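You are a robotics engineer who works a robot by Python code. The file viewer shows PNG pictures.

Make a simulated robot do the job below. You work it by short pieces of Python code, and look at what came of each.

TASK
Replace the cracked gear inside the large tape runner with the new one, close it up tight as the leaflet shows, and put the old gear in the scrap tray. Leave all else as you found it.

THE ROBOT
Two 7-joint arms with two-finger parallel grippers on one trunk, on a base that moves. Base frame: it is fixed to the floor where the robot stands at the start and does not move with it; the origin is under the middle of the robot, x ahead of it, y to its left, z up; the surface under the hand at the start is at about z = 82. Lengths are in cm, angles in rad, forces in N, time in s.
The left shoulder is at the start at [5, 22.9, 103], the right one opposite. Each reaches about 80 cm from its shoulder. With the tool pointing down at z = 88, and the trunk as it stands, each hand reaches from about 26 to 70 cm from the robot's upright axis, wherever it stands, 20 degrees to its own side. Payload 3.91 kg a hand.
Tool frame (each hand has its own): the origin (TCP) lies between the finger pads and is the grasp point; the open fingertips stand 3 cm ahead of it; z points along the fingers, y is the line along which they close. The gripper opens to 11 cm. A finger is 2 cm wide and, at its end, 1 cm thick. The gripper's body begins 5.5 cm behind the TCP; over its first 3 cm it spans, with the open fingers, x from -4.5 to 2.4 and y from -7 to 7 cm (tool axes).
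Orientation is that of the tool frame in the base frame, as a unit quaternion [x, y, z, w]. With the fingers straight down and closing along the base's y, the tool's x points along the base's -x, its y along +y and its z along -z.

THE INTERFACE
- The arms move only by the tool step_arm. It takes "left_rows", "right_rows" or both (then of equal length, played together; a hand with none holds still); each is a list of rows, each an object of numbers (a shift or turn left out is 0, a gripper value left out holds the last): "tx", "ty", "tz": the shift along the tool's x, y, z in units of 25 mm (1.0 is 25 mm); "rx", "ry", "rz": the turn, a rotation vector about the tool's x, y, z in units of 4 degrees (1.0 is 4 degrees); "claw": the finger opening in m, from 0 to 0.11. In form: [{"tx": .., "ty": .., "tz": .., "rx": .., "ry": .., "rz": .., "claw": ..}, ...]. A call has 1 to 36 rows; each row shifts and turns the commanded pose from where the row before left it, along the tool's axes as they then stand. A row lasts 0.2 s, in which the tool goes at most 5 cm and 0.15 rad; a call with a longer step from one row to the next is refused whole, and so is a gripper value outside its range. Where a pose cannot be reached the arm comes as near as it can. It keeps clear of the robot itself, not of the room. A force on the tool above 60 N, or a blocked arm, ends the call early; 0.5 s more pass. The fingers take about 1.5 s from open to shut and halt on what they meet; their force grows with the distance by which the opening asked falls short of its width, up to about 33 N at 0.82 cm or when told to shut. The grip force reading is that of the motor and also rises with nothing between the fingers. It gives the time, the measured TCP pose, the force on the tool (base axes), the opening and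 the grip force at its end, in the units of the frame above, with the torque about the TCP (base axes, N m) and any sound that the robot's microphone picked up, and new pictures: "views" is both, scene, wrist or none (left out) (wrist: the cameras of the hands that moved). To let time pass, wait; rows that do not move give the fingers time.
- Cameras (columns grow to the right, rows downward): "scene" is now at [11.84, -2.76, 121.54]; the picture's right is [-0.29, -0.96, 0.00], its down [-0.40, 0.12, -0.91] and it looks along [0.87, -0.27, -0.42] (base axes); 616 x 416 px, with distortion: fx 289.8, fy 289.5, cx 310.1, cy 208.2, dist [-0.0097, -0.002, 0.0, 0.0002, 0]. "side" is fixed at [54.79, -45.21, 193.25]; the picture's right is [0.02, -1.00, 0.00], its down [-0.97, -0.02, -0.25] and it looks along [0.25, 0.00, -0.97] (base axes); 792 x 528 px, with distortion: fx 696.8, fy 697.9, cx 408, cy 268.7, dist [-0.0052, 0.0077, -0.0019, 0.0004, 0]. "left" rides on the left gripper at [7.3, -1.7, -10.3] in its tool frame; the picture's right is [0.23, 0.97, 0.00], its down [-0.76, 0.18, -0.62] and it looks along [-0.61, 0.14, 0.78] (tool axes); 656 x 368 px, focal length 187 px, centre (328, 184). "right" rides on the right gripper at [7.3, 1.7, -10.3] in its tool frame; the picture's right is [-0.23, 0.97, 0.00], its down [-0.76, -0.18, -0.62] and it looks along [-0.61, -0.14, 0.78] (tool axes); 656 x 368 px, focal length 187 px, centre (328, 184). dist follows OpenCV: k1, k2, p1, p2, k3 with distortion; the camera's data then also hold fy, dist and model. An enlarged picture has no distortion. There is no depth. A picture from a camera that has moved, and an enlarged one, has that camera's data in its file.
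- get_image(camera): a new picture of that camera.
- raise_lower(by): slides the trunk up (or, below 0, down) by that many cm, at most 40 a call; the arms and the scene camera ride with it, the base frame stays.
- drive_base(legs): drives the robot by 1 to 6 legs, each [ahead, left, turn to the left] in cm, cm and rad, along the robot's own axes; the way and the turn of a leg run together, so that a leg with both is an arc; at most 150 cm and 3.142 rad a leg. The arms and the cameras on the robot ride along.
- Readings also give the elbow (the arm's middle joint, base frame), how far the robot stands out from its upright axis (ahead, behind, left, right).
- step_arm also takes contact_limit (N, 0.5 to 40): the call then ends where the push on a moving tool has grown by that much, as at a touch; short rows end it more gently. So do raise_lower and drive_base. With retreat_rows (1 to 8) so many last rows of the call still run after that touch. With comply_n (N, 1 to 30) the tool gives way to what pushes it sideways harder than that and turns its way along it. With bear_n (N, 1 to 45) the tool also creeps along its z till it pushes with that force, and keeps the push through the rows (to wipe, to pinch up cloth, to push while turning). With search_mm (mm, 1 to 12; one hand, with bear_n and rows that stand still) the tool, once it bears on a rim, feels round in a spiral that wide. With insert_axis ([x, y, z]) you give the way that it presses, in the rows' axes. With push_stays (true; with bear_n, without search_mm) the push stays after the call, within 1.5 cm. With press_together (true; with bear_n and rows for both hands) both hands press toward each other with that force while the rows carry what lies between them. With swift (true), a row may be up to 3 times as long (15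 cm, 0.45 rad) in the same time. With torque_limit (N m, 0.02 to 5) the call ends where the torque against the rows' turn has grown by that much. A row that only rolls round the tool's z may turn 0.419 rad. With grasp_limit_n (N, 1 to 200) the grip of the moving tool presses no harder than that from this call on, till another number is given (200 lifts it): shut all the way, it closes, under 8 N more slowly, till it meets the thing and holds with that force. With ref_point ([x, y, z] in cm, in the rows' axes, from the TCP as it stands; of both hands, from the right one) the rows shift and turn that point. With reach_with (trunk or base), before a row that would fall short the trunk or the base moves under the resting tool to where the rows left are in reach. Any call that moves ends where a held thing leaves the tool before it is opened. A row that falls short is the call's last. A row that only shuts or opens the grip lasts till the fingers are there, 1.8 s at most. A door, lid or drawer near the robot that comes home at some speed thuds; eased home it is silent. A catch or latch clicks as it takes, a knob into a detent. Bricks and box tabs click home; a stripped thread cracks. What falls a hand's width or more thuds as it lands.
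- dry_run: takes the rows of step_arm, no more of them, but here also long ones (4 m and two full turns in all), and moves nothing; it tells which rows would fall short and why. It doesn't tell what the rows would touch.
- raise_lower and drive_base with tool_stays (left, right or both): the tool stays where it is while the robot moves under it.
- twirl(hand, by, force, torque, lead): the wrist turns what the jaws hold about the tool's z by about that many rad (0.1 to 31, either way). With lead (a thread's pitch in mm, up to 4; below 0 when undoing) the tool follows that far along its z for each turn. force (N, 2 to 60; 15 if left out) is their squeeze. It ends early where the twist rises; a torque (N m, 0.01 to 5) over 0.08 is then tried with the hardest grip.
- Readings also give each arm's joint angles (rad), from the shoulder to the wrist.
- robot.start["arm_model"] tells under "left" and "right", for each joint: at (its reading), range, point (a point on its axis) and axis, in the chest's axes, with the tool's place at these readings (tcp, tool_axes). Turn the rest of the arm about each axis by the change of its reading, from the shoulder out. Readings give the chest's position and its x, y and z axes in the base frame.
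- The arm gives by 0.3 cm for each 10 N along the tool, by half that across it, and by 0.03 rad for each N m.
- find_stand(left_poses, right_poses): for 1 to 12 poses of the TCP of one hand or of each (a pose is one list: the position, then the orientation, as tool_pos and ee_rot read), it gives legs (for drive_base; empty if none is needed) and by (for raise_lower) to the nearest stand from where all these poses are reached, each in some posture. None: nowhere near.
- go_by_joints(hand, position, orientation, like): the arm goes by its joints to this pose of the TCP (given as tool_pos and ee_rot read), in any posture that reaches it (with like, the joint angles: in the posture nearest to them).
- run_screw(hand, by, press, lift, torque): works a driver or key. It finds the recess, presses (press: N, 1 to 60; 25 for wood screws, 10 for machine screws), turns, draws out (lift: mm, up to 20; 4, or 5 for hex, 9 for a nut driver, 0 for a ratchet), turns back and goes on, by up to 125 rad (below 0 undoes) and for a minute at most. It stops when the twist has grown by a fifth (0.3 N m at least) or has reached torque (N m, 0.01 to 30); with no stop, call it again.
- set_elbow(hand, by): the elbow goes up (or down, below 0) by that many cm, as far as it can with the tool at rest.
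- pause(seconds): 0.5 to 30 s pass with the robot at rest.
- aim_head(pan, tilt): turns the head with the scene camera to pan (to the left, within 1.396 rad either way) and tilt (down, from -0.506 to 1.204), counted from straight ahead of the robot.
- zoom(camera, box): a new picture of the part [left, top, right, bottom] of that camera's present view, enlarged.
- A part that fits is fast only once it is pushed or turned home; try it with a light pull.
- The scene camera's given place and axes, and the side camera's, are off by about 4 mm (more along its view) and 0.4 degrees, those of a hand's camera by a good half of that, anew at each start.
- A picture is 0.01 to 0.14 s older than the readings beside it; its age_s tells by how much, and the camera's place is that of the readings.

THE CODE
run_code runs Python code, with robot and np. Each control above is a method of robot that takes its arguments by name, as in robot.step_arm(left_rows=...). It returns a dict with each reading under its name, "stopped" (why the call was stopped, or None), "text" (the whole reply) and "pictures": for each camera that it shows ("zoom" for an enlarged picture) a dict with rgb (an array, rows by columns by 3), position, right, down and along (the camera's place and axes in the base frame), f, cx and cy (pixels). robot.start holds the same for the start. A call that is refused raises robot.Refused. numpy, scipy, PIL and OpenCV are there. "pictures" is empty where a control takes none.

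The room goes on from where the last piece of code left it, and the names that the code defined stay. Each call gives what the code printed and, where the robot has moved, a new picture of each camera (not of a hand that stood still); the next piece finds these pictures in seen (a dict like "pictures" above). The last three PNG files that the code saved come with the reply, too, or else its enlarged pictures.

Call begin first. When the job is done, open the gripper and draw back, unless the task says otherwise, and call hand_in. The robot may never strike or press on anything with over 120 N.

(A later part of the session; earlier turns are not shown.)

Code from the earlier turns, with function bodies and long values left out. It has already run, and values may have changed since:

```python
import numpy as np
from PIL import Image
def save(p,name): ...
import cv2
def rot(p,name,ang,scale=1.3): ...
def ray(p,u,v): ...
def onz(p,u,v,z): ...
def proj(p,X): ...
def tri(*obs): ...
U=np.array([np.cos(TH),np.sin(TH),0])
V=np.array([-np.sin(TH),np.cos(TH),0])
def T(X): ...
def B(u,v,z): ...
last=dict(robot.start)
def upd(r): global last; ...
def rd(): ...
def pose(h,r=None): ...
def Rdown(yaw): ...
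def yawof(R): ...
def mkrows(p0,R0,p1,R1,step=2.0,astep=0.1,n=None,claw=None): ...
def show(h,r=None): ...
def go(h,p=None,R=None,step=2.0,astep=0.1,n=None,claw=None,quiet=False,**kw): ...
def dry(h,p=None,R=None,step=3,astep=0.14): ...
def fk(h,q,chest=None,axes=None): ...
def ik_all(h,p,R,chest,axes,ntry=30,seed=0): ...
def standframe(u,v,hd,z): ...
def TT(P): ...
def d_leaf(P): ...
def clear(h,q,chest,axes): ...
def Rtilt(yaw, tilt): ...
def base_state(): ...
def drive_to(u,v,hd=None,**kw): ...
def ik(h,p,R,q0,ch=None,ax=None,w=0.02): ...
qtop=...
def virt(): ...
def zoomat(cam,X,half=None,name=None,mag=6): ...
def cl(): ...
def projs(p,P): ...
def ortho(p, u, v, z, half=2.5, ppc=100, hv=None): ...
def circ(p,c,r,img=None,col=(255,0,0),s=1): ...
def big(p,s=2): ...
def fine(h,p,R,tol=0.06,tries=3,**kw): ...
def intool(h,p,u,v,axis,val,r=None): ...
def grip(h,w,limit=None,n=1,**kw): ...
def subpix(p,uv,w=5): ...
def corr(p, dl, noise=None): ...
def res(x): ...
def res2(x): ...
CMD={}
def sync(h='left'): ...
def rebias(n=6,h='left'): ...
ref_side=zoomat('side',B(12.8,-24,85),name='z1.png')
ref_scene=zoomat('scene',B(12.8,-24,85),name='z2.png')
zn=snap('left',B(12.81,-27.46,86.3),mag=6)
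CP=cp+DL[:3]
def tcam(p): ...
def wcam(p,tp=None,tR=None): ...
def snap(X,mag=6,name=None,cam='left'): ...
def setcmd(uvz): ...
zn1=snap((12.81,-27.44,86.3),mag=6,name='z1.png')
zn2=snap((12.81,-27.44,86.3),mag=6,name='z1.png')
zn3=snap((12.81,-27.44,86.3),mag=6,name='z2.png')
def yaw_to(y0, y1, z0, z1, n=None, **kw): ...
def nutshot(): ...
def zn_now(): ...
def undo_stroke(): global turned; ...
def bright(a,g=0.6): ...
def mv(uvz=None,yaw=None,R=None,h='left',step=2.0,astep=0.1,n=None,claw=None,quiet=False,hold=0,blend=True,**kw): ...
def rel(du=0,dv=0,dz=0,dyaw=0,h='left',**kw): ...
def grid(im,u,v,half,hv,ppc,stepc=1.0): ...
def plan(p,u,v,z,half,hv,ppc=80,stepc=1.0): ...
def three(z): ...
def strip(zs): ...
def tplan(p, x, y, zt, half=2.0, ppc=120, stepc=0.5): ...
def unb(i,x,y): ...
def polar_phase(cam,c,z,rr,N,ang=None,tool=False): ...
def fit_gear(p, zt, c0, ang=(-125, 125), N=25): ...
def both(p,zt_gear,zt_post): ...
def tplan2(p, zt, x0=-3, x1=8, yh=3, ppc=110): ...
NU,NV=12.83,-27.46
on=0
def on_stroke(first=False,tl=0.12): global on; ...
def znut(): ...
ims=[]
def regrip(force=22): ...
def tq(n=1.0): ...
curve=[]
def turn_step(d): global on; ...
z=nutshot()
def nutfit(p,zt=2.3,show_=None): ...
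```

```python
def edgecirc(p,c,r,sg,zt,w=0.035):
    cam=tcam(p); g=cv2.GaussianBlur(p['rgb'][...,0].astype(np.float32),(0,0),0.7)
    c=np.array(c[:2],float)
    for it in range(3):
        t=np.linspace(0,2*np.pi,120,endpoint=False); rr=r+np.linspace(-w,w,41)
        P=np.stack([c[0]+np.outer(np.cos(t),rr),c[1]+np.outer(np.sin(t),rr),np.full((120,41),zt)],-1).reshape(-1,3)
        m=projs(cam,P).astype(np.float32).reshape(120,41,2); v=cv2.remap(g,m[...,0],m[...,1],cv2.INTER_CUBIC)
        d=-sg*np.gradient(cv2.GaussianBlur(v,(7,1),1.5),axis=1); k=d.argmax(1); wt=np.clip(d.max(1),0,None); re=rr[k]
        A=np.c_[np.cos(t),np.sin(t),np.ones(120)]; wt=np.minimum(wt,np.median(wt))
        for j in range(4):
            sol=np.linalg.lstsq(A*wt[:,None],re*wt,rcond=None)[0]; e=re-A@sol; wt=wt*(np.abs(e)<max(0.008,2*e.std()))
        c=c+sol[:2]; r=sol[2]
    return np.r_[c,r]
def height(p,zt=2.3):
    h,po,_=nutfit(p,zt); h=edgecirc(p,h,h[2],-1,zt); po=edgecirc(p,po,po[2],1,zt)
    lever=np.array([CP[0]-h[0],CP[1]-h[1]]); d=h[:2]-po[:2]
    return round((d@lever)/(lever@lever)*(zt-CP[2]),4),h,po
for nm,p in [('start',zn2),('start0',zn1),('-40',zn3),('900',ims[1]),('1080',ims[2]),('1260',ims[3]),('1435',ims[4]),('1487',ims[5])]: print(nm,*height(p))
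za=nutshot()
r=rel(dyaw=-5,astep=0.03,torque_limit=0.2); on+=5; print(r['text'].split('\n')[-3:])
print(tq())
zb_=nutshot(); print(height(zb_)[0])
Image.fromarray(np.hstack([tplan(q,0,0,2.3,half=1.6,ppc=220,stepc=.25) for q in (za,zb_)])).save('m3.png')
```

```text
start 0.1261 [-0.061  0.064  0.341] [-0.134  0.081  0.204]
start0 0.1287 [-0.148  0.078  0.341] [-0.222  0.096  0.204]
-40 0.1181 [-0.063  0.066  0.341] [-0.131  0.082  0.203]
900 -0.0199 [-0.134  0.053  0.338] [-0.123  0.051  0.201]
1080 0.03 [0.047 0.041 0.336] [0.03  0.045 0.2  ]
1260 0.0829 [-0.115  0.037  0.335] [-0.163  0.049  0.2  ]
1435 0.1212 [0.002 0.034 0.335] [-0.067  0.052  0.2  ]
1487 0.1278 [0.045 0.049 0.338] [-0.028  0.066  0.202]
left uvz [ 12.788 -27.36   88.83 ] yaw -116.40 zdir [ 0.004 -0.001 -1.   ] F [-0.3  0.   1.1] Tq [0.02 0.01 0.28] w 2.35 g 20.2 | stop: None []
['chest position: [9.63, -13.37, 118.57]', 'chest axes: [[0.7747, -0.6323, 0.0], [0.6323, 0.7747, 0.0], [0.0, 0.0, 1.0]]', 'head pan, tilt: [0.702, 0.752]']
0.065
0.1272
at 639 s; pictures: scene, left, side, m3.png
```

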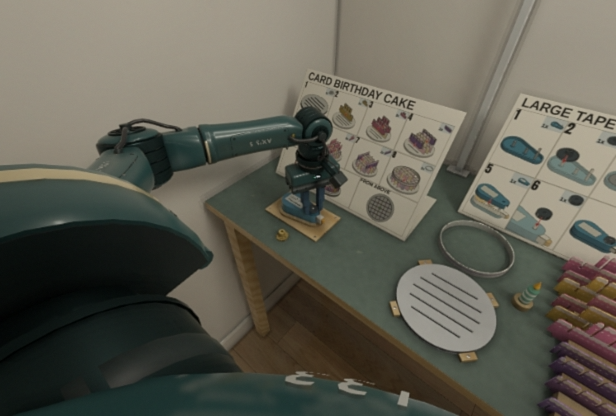

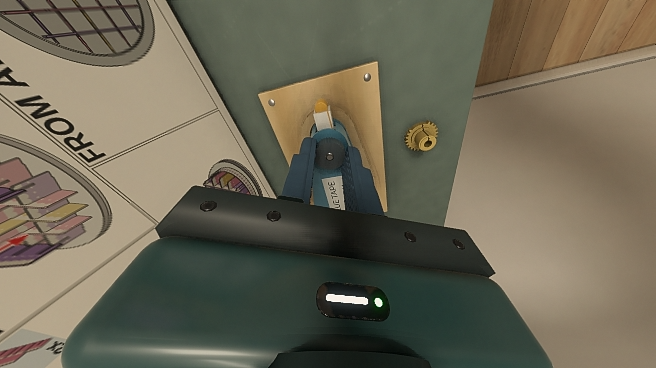

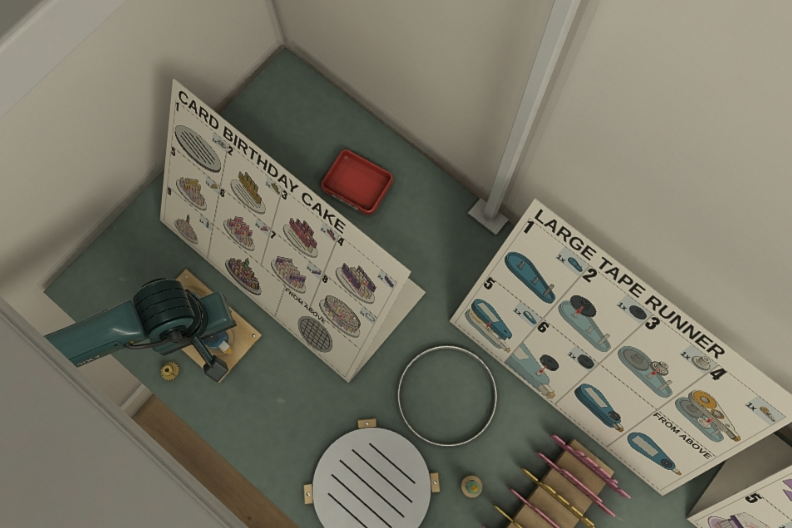

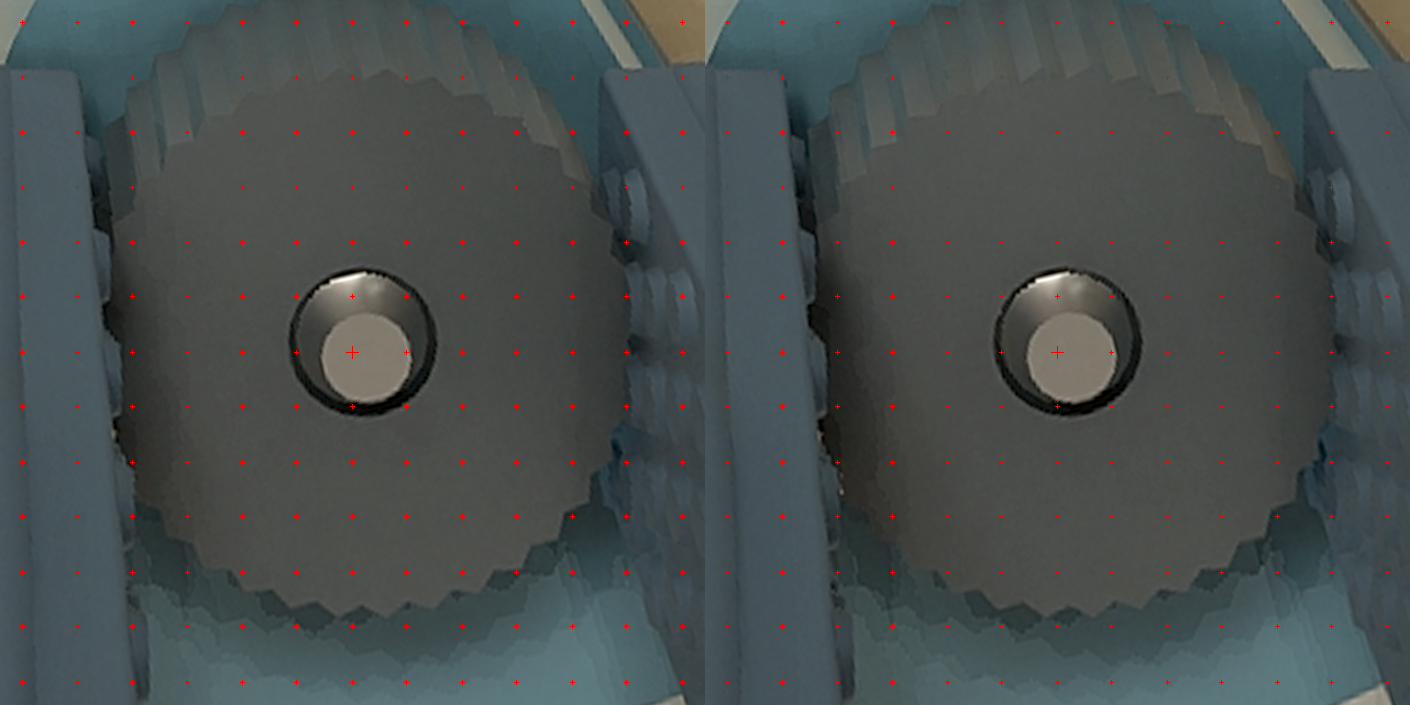

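```python
print([k for k in r.keys()])
for i in range(2):
    r=rel(dyaw=3.5,astep=0.03,torque_limit=0.6); on-=3.5
    print([k for k in r.keys() if k not in robot.start.keys()])
z=nutshot(); print(height(z)[0])
```

```text
['stopped', 'text', 't', 'left_tool_pos', 'left_ee_rot', 'left_force', 'left_torque', 'left_width', 'left_grasp_force', 'left_joint angles', 'left_elbow', 'right_tool_pos', 'right_ee_rot', 'right_force', 'right_torque', 'right_width', 'right_grasp_force', 'right_joint angles', 'right_elbow', "left joints allow a turn about the tool's z of", 'trunk travel left (down, up)', 'robot x, y, heading', 'stands out', 'chest position', 'chest axes', 'head pan, tilt', 'pictures']
left uvz [ 12.855 -27.395  88.83 ] yaw -113.93 zdir [ 0.009 -0.002 -1.   ] F [3.2 0.4 0.6] Tq [-0.03 -0.18 -0.24] w 2.35 g 20.3 | stop: None []
["left joints allow a turn about the tool's z of"]
left uvz [ 12.805 -27.397  88.86 ] yaw -110.62 zdir [ 0.007 -0.    -1.   ] F [ 3.2 -0.4  0.6] Tq [-0.01 -0.14 -0.16] w 2.35 g 20.4 | stop: None []
["left joints allow a turn about the tool's z of"]
0.1256
at 640 s; pictures: scene, left, side, 823_zoom.png
```

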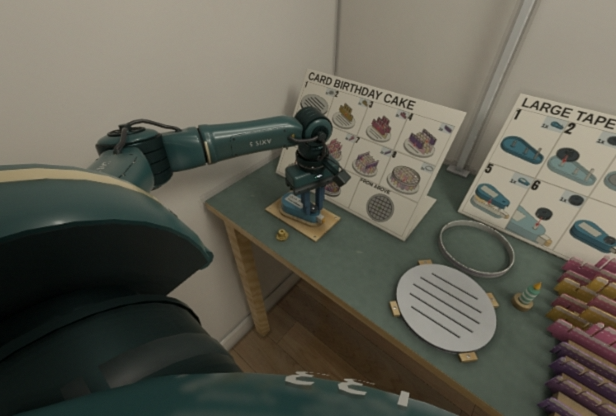

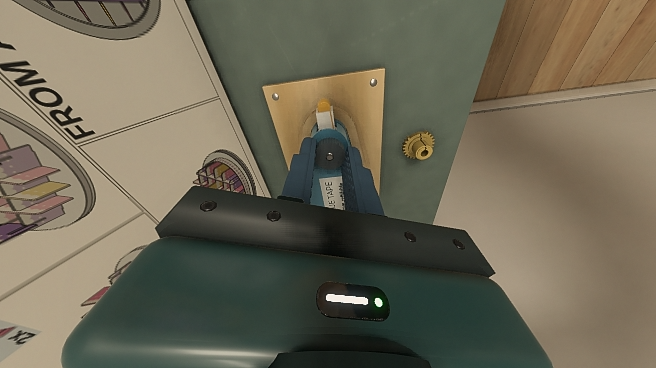

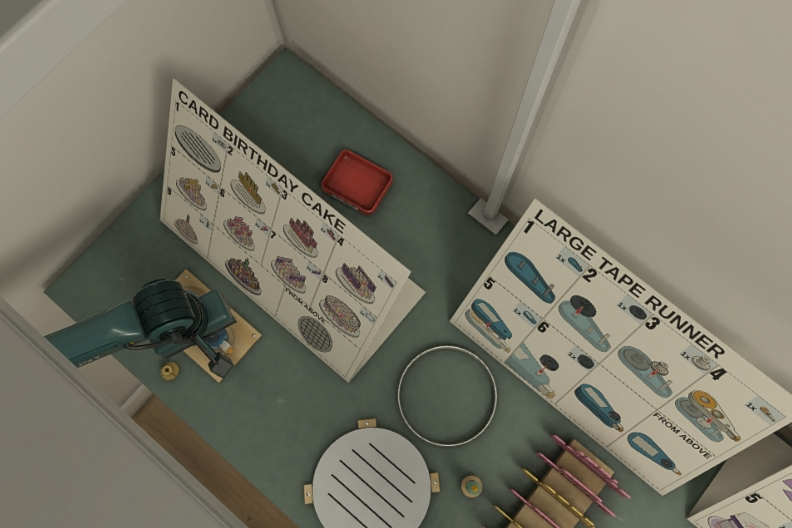

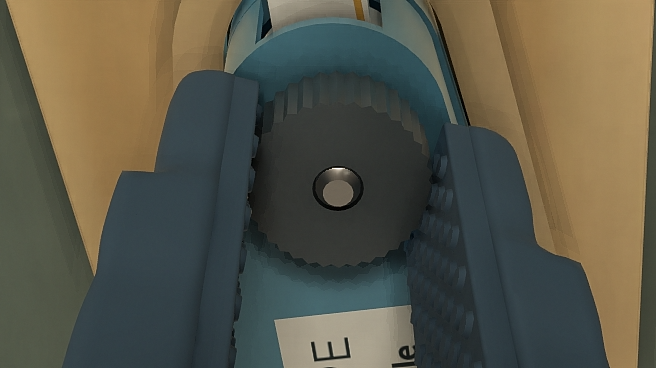

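```python
for d in (4,3.5):
    r=rel(dyaw=-d,astep=0.03,torque_limit=0.6); on+=d
print(r['text'].split('\n')[-2:])
z=nutshot(); print(height(z)[0])
grip('left',0.036)
rel(dz=3.5,step=0.7,quiet=True)
mv((12.8,-22,104),-90,quiet=True)
fin_side=zoomat('side',B(12.8,-24,85)); fin_scene=zoomat('scene',B(12.8,-24,85))
Image.fromarray(np.hstack([big(ref_scene,1.5),big(fin_scene,1.5)])).save('m4.png')
Image.fromarray(np.hstack([ref_side['rgb'],fin_side['rgb']])).save('m5.png')
```

```text
left uvz [ 12.783 -27.338  88.91 ] yaw -113.34 zdir [ 0.002 -0.001 -1.   ] F [ 0.4  0.3 -0.1] Tq [-0.02 -0.03  0.24] w 2.35 g 20.7 | stop: None []
left uvz [ 12.791 -27.331  88.91 ] yaw -116.87 zdir [ 0.    -0.003 -1.   ] F [-0.7 -0.4 -0.4] Tq [ 0.03 -0.    0.28] w 2.35 g 20.6 | stop: None []
['chest axes: [[0.7747, -0.6323, 0.0], [0.6323, 0.7747, 0.0], [0.0, 0.0, 1.0]]', 'head pan, tilt: [0.702, 0.752]']
0.1271
left uvz [ 12.797 -27.339  88.91 ] yaw -117.57 zdir [ 0.003 -0.003 -1.   ] F [ 0.1 -0.3 -0.6] Tq [0.   0.03 0.  ] w 3.58 g 0.0 | stop: None []
at 646 s; pictures: scene, left, side, m4.png, m5.png
```

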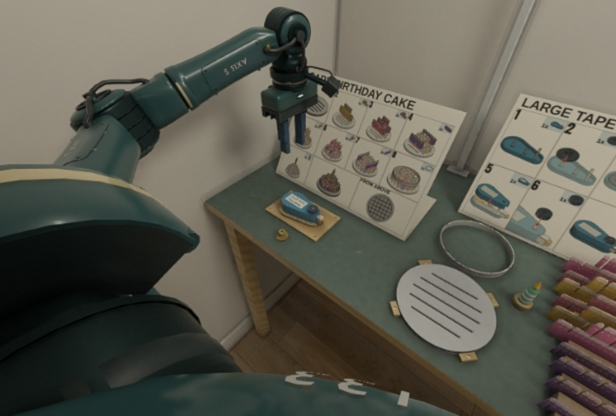

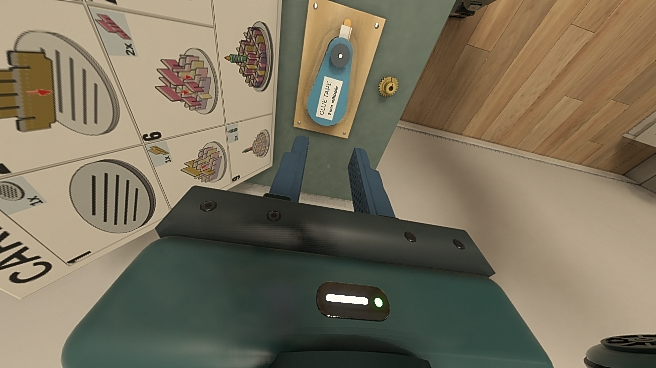

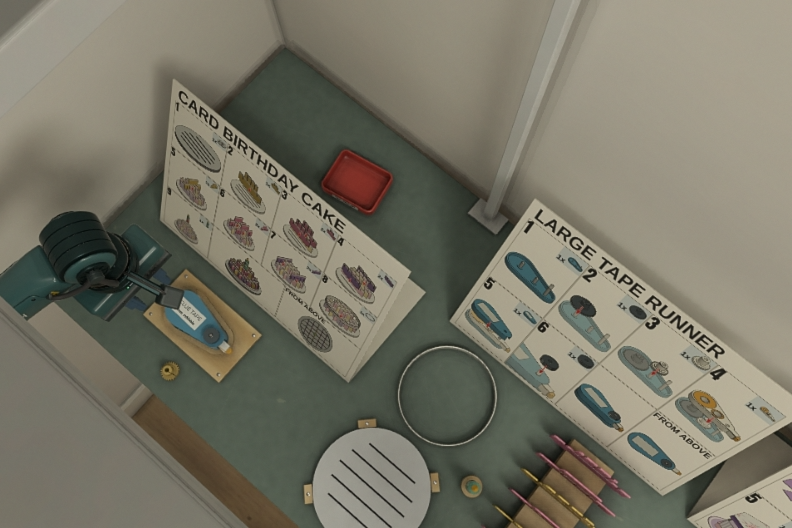

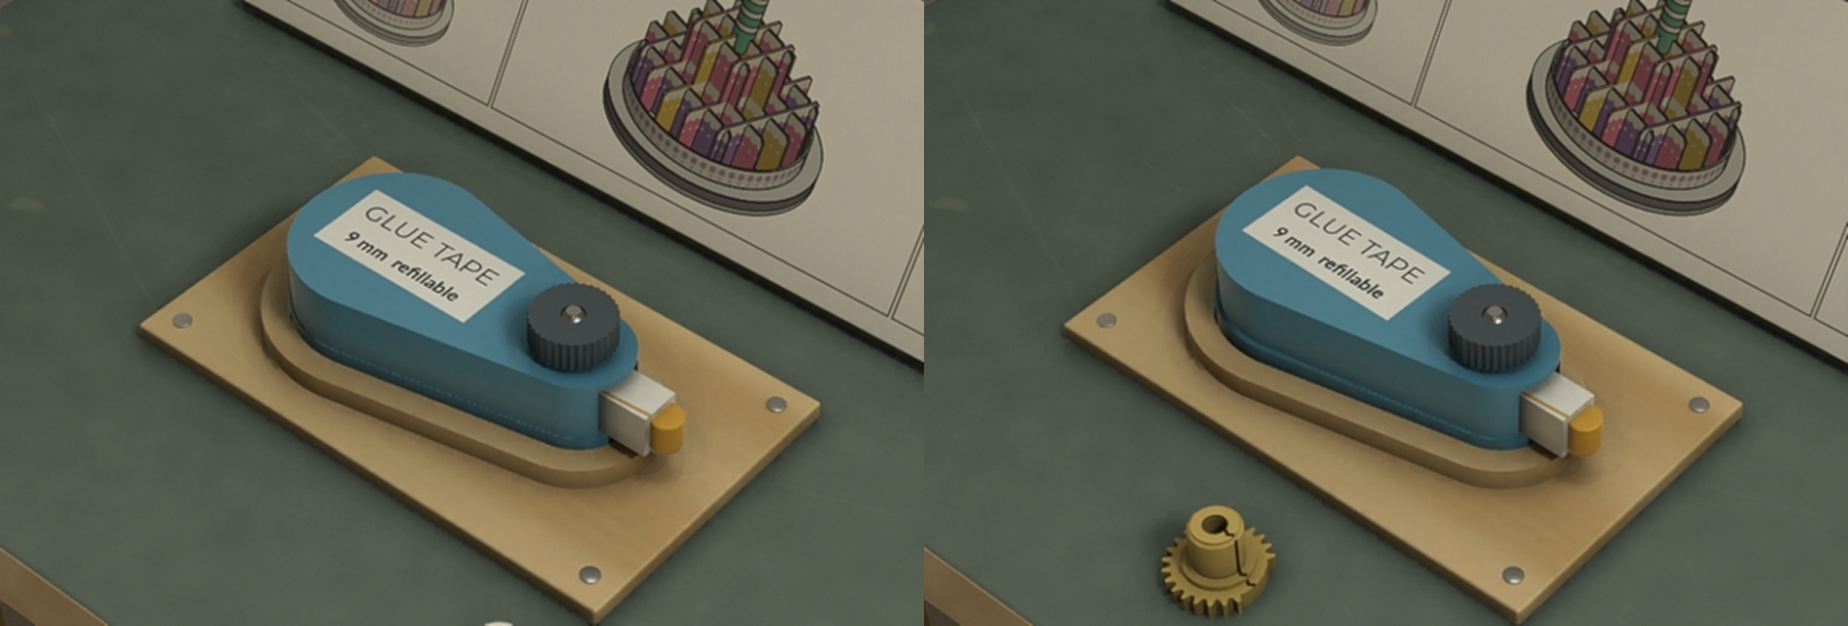

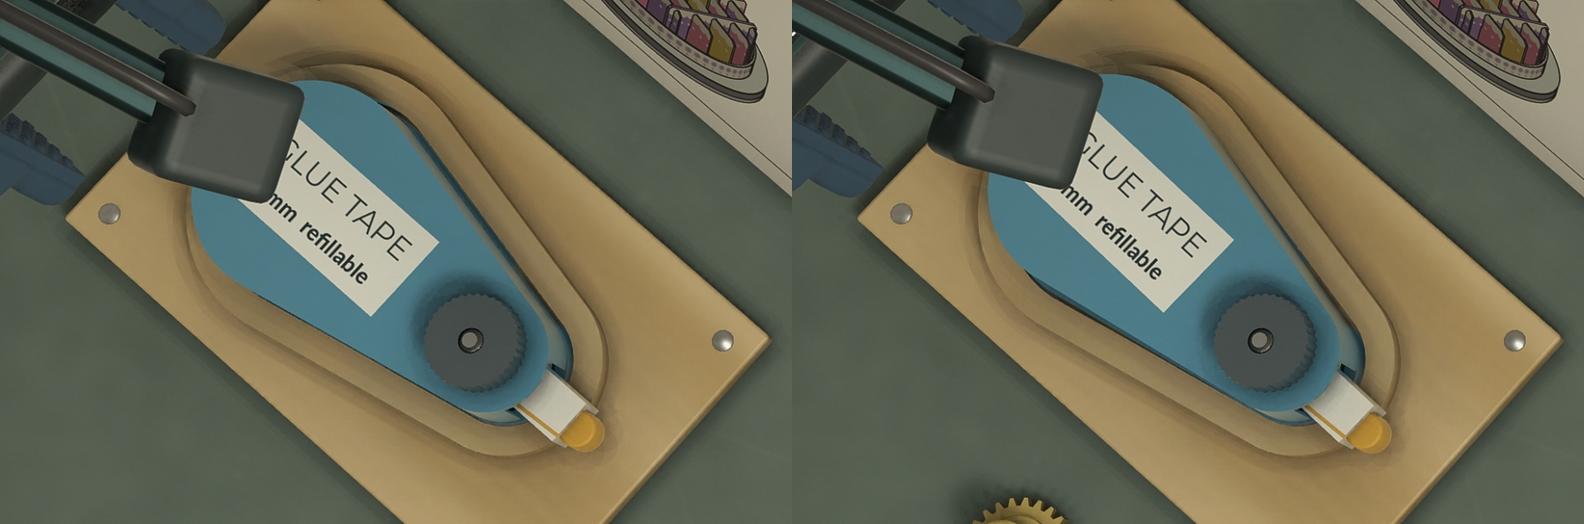

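```python
mv((13.5,-21,93),-175,claw=0.075,astep=0.14,hold=1)
zq1=snap((10.5,-22,84),mag=4.5)
mv((12,-21,93),-85,astep=0.14,quiet=True); mv((12,-21,93),0,astep=0.14,hold=1)
zq2=snap((15,-22,84),mag=4.5)
Image.fromarray(bright(np.vstack([big(zq1,2),big(zq2,2)]),0.75)).save('m6.png')
```

```text
left uvz [ 13.33  -20.847  93.01 ] yaw -175.33 zdir [ 0.002  0.001 -1.   ] F [ 0.4 -0.7  0.5] Tq [ 0.01 -0.03  0.01] w 7.56 g 0.1 | stop: None []
left uvz [ 12.124 -20.962  92.89 ] yaw 0.10 zdir [ 0.004  0.001 -1.   ] F [-0.5 -0.4 -0.2] Tq [ 0.01 -0.    0.  ] w 7.56 g 0.1 | stop: None []
at 654 s; pictures: scene, left, side, m6.png
```

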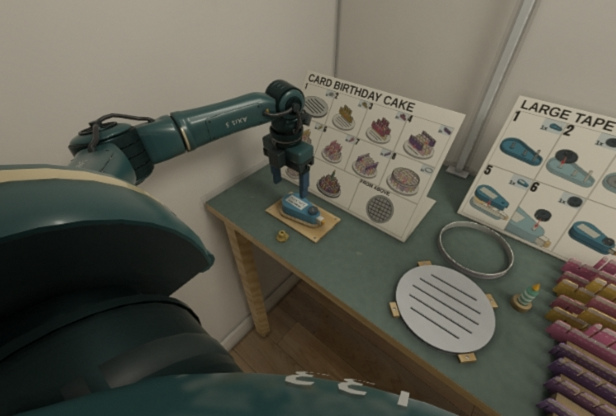

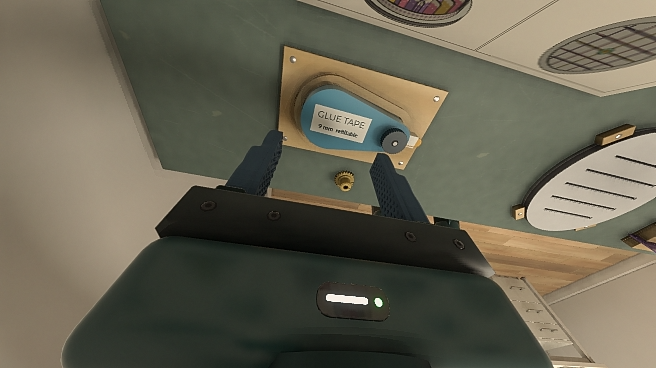

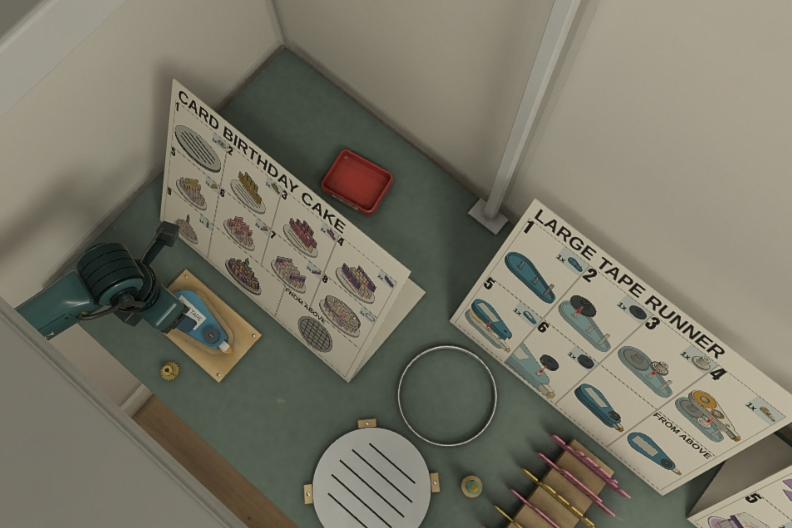

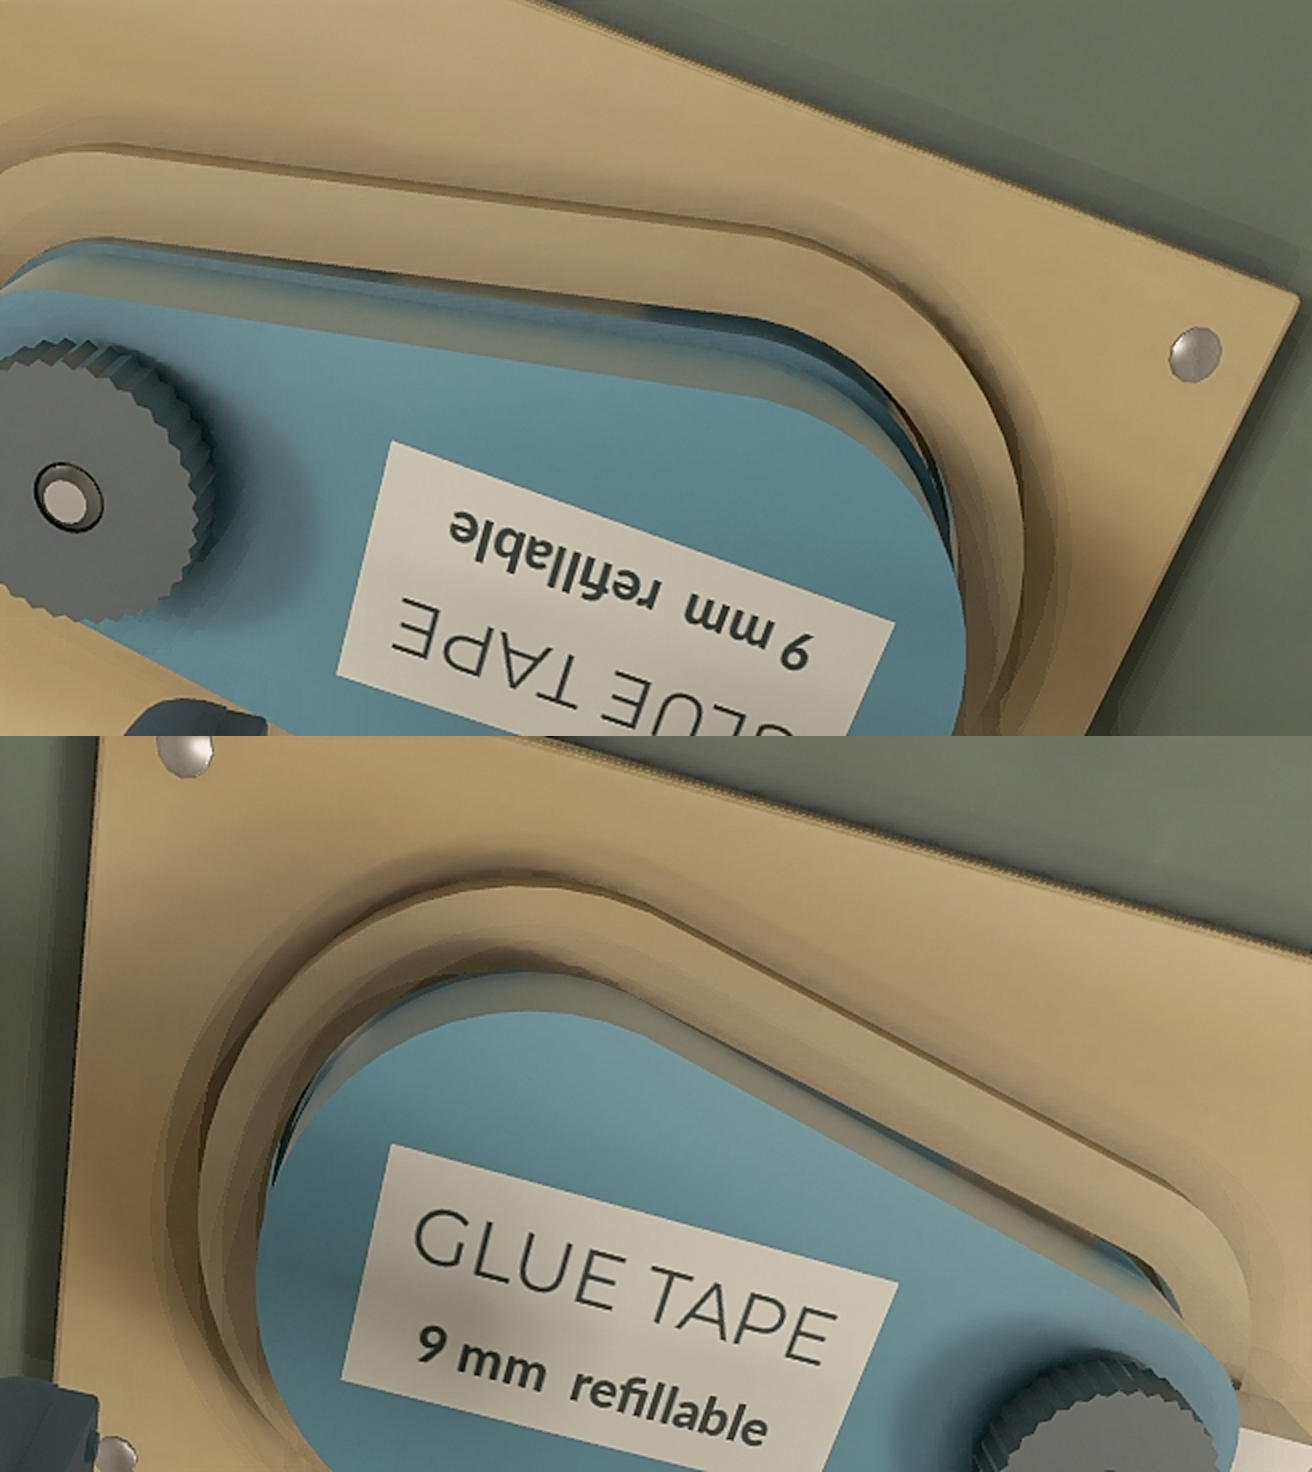

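```python
mv((12.9,-20.86,93),-90,astep=0.14,claw=0.069,quiet=True)
mv((12.9,-20.86,89.2),-90,step=1,contact_limit=3,hold=1,quiet=True)
mv((12.9,-20.86,87),-90,step=0.4,contact_limit=3,hold=1)
r=rel(dz=-1.0,step=0.05,contact_limit=2.5)
zq3=snap((12.8,-23.8,85.5),mag=2.2)
Image.fromarray(tplan2(zq3,CMD['left'][0][2]-85.58,yh=3.8,x0=-3.5,x1=7.5)).save('m7.png')
zoomat('scene',B(12.8,-23,85),name='m8.png');
```

```text
left uvz [ 12.966 -20.794  87.06 ] yaw -89.82 zdir [ 0.003 -0.004 -1.   ] F [0.2 0.3 0.7] Tq [-0.   -0.01  0.  ] w 6.86 g 0.1 | stop: None []
left uvz [ 12.866 -21.068  86.23 ] yaw -89.82 zdir [ 0.003 -0.004 -1.   ] F [-0.3  0.4  0.1] Tq [-0.04 -0.   -0.02] w 6.86 g 0.1 | stop: stopped in row 16 (left hand): the force on the tool changed by as much as was asked; the commanded pose now lies on the row's line, as far along as the tool got []
at 665 s; pictures: scene, left, side, m7.png, m8.png
```

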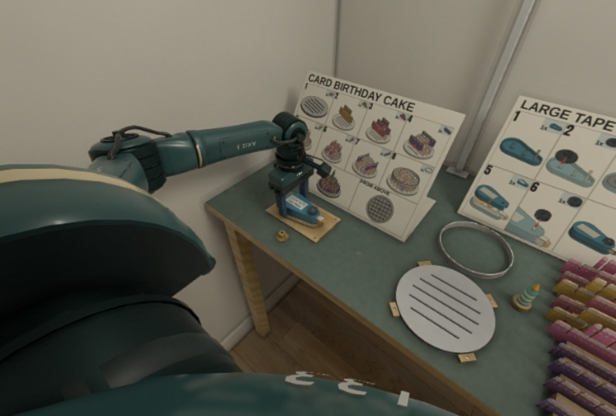

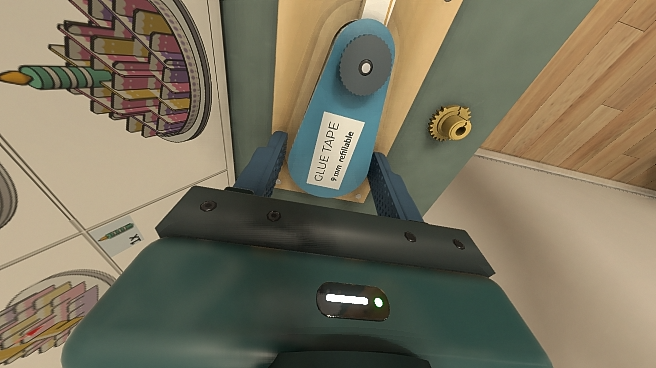

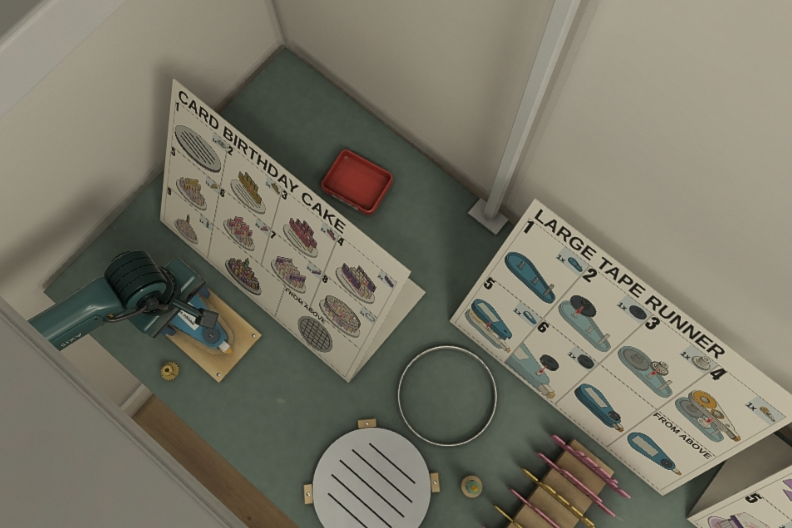

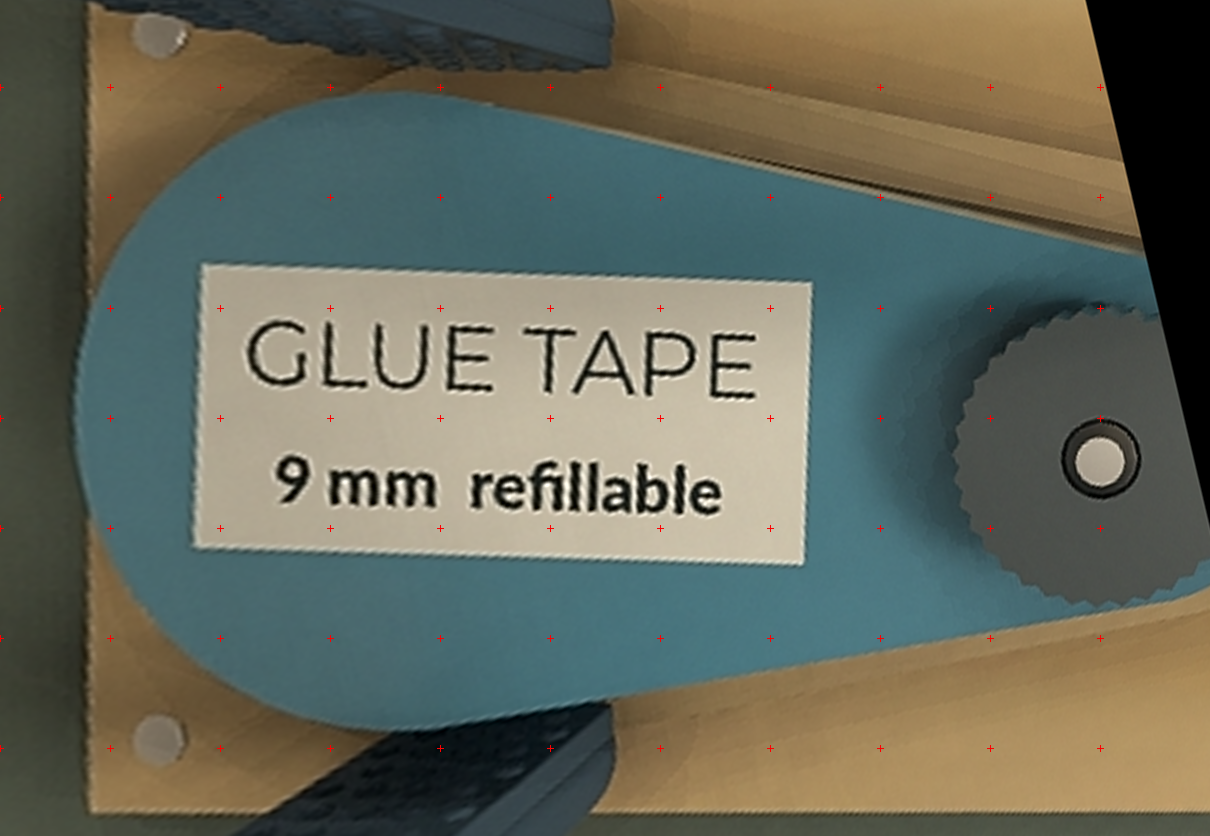

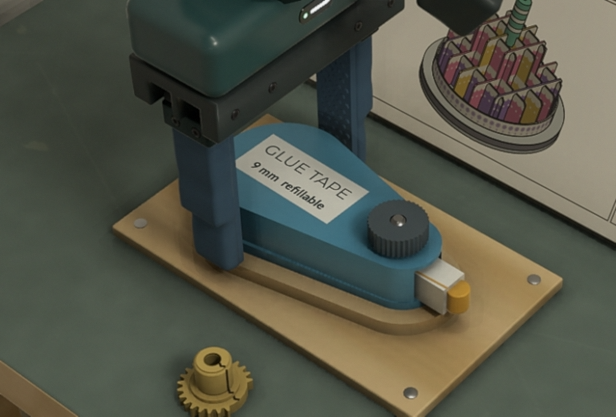

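```python
rel(du=-0.06,dz=0.07,hold=1,quiet=True)
grip('left',0.0,16,n=5)
zq4=snap((12.8,-23.8,85.5),mag=2.2)
grip('left',0.07)
rel(dz=6,step=0.8,quiet=True)
mv((12.8,-22,104),-90,quiet=True)
fin_side=zoomat('side',B(12.8,-24,85)); fin_scene=zoomat('scene',B(12.8,-24,85))
Image.fromarray(np.hstack([big(ref_scene,1.5),big(fin_scene,1.5)])).save('m4.png')
Image.fromarray(np.hstack([ref_side['rgb'],fin_side['rgb']])).save('m5.png')
```

```text
left uvz [ 12.876 -20.906  86.18 ] yaw -89.66 zdir [ 0.001  0.002 -1.   ] F [3.  1.4 0.5] Tq [-0.03 -0.05  0.12] w 5.94 g 14.2 | stop: None []
left uvz [ 12.86  -20.918  86.17 ] yaw -90.18 zdir [ 0.001  0.002 -1.   ] F [0.4 0.1 0.2] Tq [ 0.02 -0.02  0.  ] w 6.99 g 0.1 | stop: None []
at 672 s; pictures: scene, left, side, m4.png, m5.png
```

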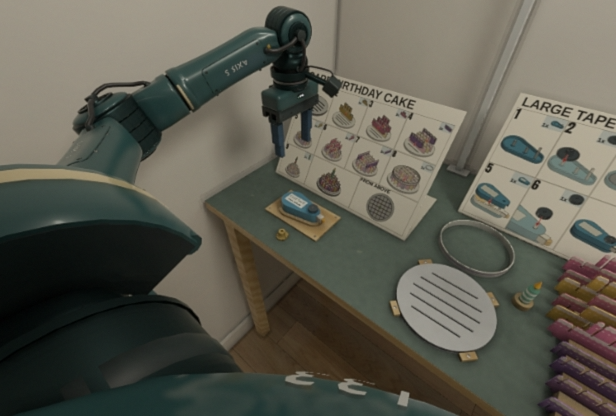

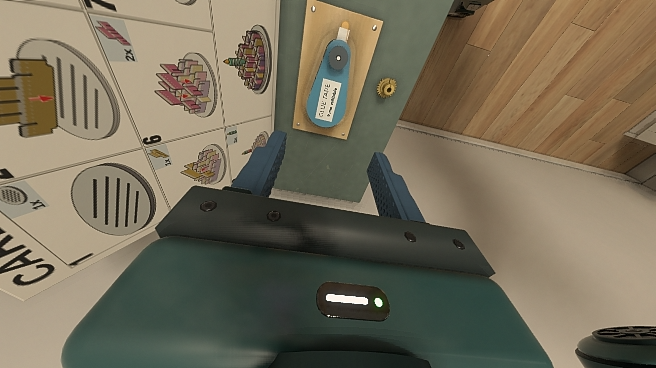

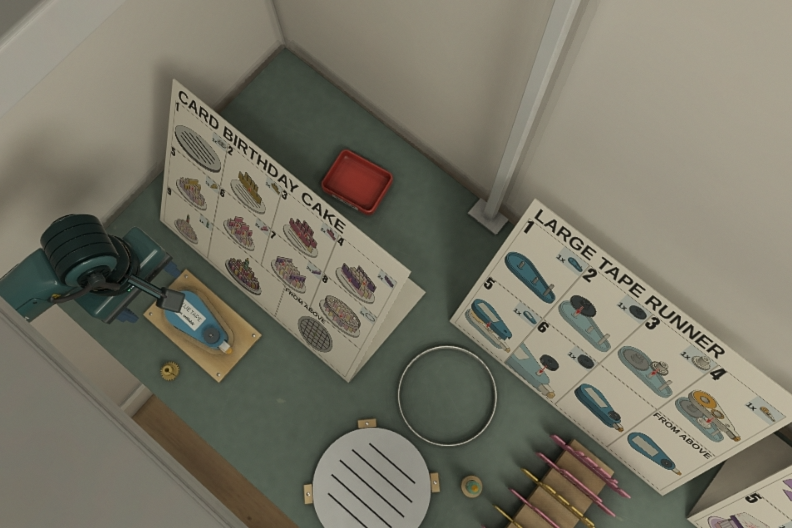

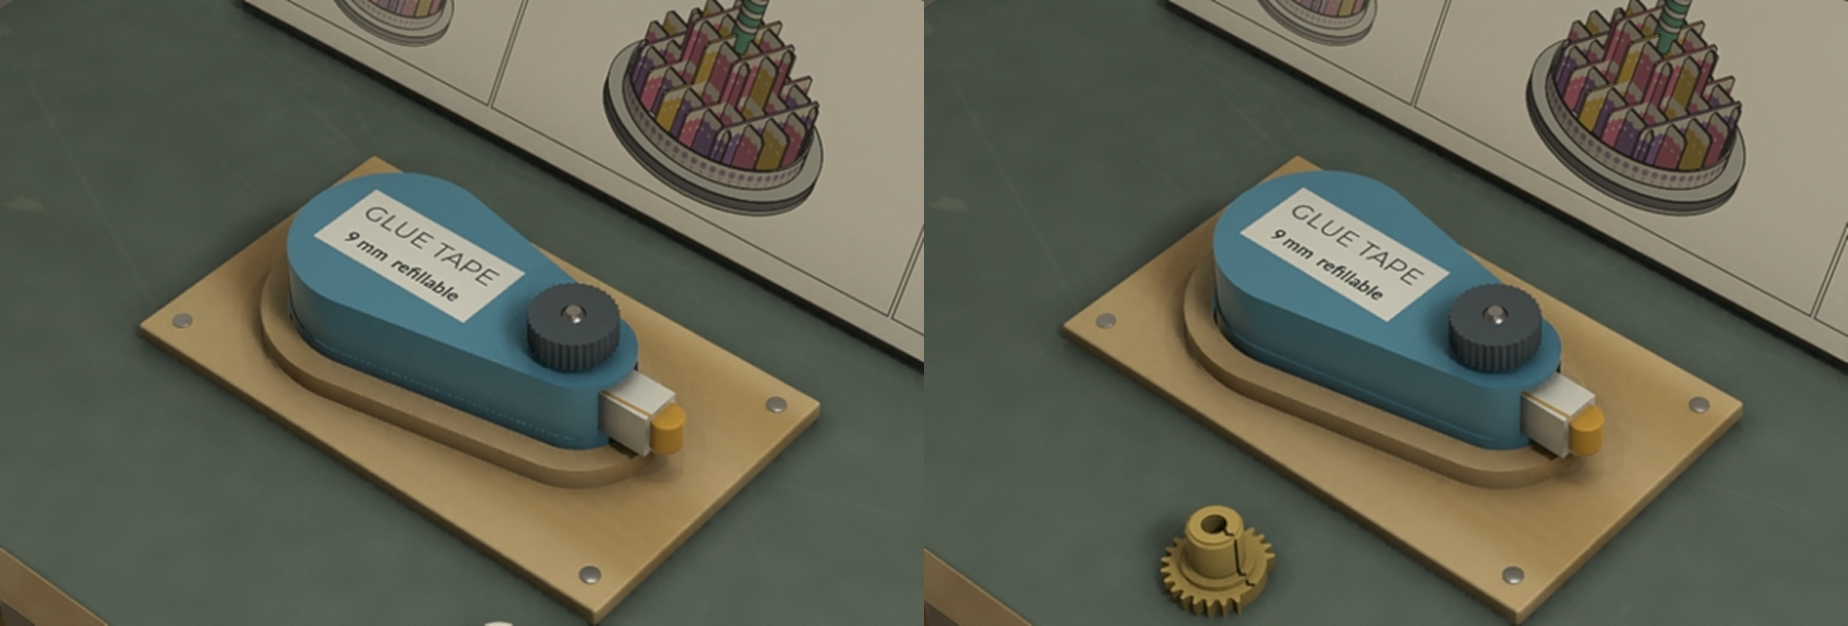

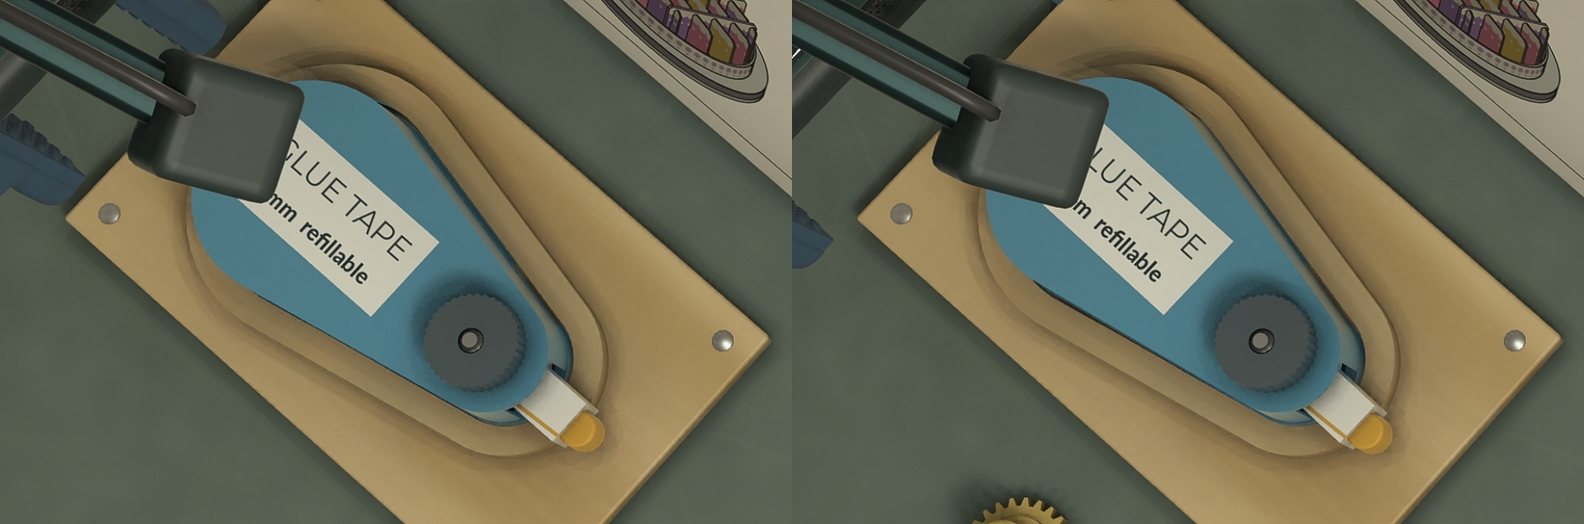

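```python
mv((12.8,-27.44,95),-90,quiet=True,claw=0.04); mv((12.8,-27.44,91),-90,step=1,hold=1,contact_limit=3,quiet=True)
zk=snap((12.81,-27.44,86.3),mag=6)
print('nut now',height(zk,91-86.55)[0],'start',height(zn,91.1-86.55)[0])
mv((10,-28,101),-90,quiet=True)
r=upd(robot.raise_lower(by=float(last['trunk travel left (down, up)'][1])-0.2)); show('left')
drive_to(-56,-66)
drive_to(-56,-66,-70)
c,hd=base_state()
tgt=B(c[0]+66,c[1]+23,118)
qt,e=ik('left',tgt,Rdown(0),qtop); print(qt,e)
r=upd(robot.go_by_joints(hand='left',position=[float(x) for x in tgt],orientation=[float(x) for x in Rdown(0).as_quat()],like=[float(x) for x in qt]))
show('left'); print(last['left_joint angles'],cl())
```

```text
nut now 0.1345 start 0.1287
left uvz [ 10.1   -27.902 110.87 ] yaw -90.18 zdir [ 0.004  0.    -1.   ] F [0.9 1.3 0.7] Tq [-0.    0.02  0.03] w 4.01 g 0.0 | stop: None []
base [-56.35  -65.846 128.08 ] -0.3228662491068526 None [52.7, 29.5, 57.0, 51.6]
base [-55.826 -65.937 128.07 ] -70.41524398259854 None [53.0, 29.5, 56.9, 51.6]
[ 0.164  2.487 -1.667  1.464 -0.124  1.016 -0.353] 1.2063919064397557e-05
left uvz [ 10.229 -42.775 118.14 ] yaw 0.10 zdir [ 0.002  0.001 -1.   ] F [0.1 0.1 0.2] Tq [ 0.04 -0.    0.  ] w 4.01 g 0.1 | stop: None []
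[0.194, 2.491, -1.663, 1.464, -0.161, 1.019, -0.333] {'fore': 38.3, 'up': 68.0, 'wall': 43.0, 'elbow': array([-15. , -51.7, 151. ])}
at 687 s; pictures: scene, right, left, side, 869_zoom.png
```

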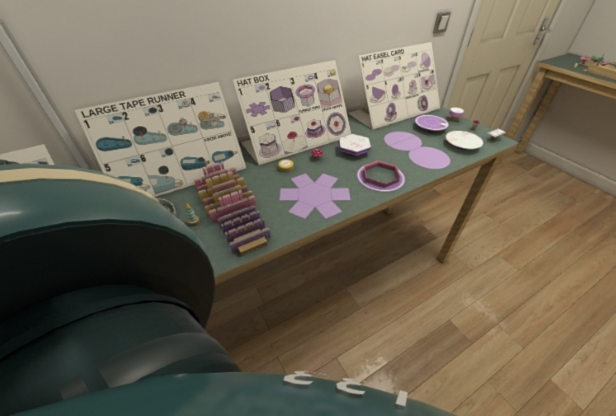

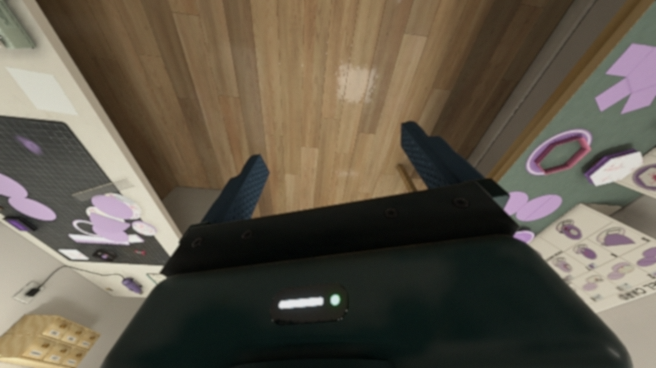

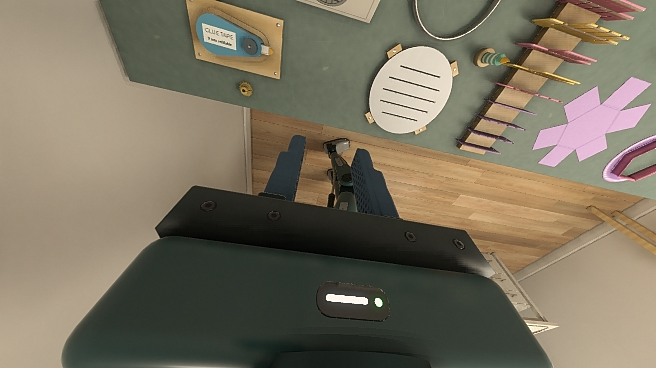

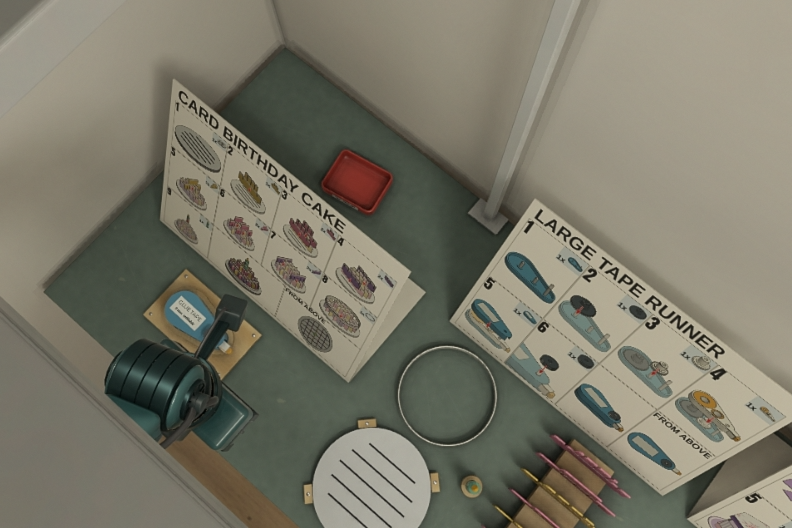

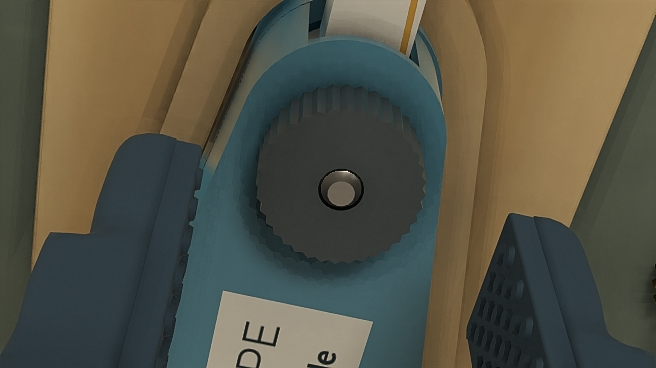

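```python
drive_to(-62,-48.5)
sync()
mv((4.15,-25.1,100),0,quiet=True,claw=0.032)
mv((4.15,-25.1,90),0,contact_limit=5,hold=1,quiet=True)
mv((4.15,-25.1,88),0,step=0.6,contact_limit=3,hold=1)
zx0=snap((4.15,-25.1,83.3),mag=6)
Image.fromarray(tplan(zx0,0,0,88-83.9,half=2,ppc=150)).save('m9.png')
print(last['left_joint angles'])
```

```text
base [-61.907 -48.845 128.09 ] -70.24488928453563 None [52.9, 29.5, 79.8, 51.5]
left uvz [  4.324 -25.155  88.18 ] yaw 0.10 zdir [ 0.002  0.001 -1.   ] F [ 0.2  0.  -0.2] Tq [-0.02 -0.01  0.  ] w 3.22 g 0.1 | stop: None []
[0.48, 1.784, -2.068, 1.232, 0.017, 0.527, -0.461]
at 697 s; pictures: scene, right, left, side, m9.png
```

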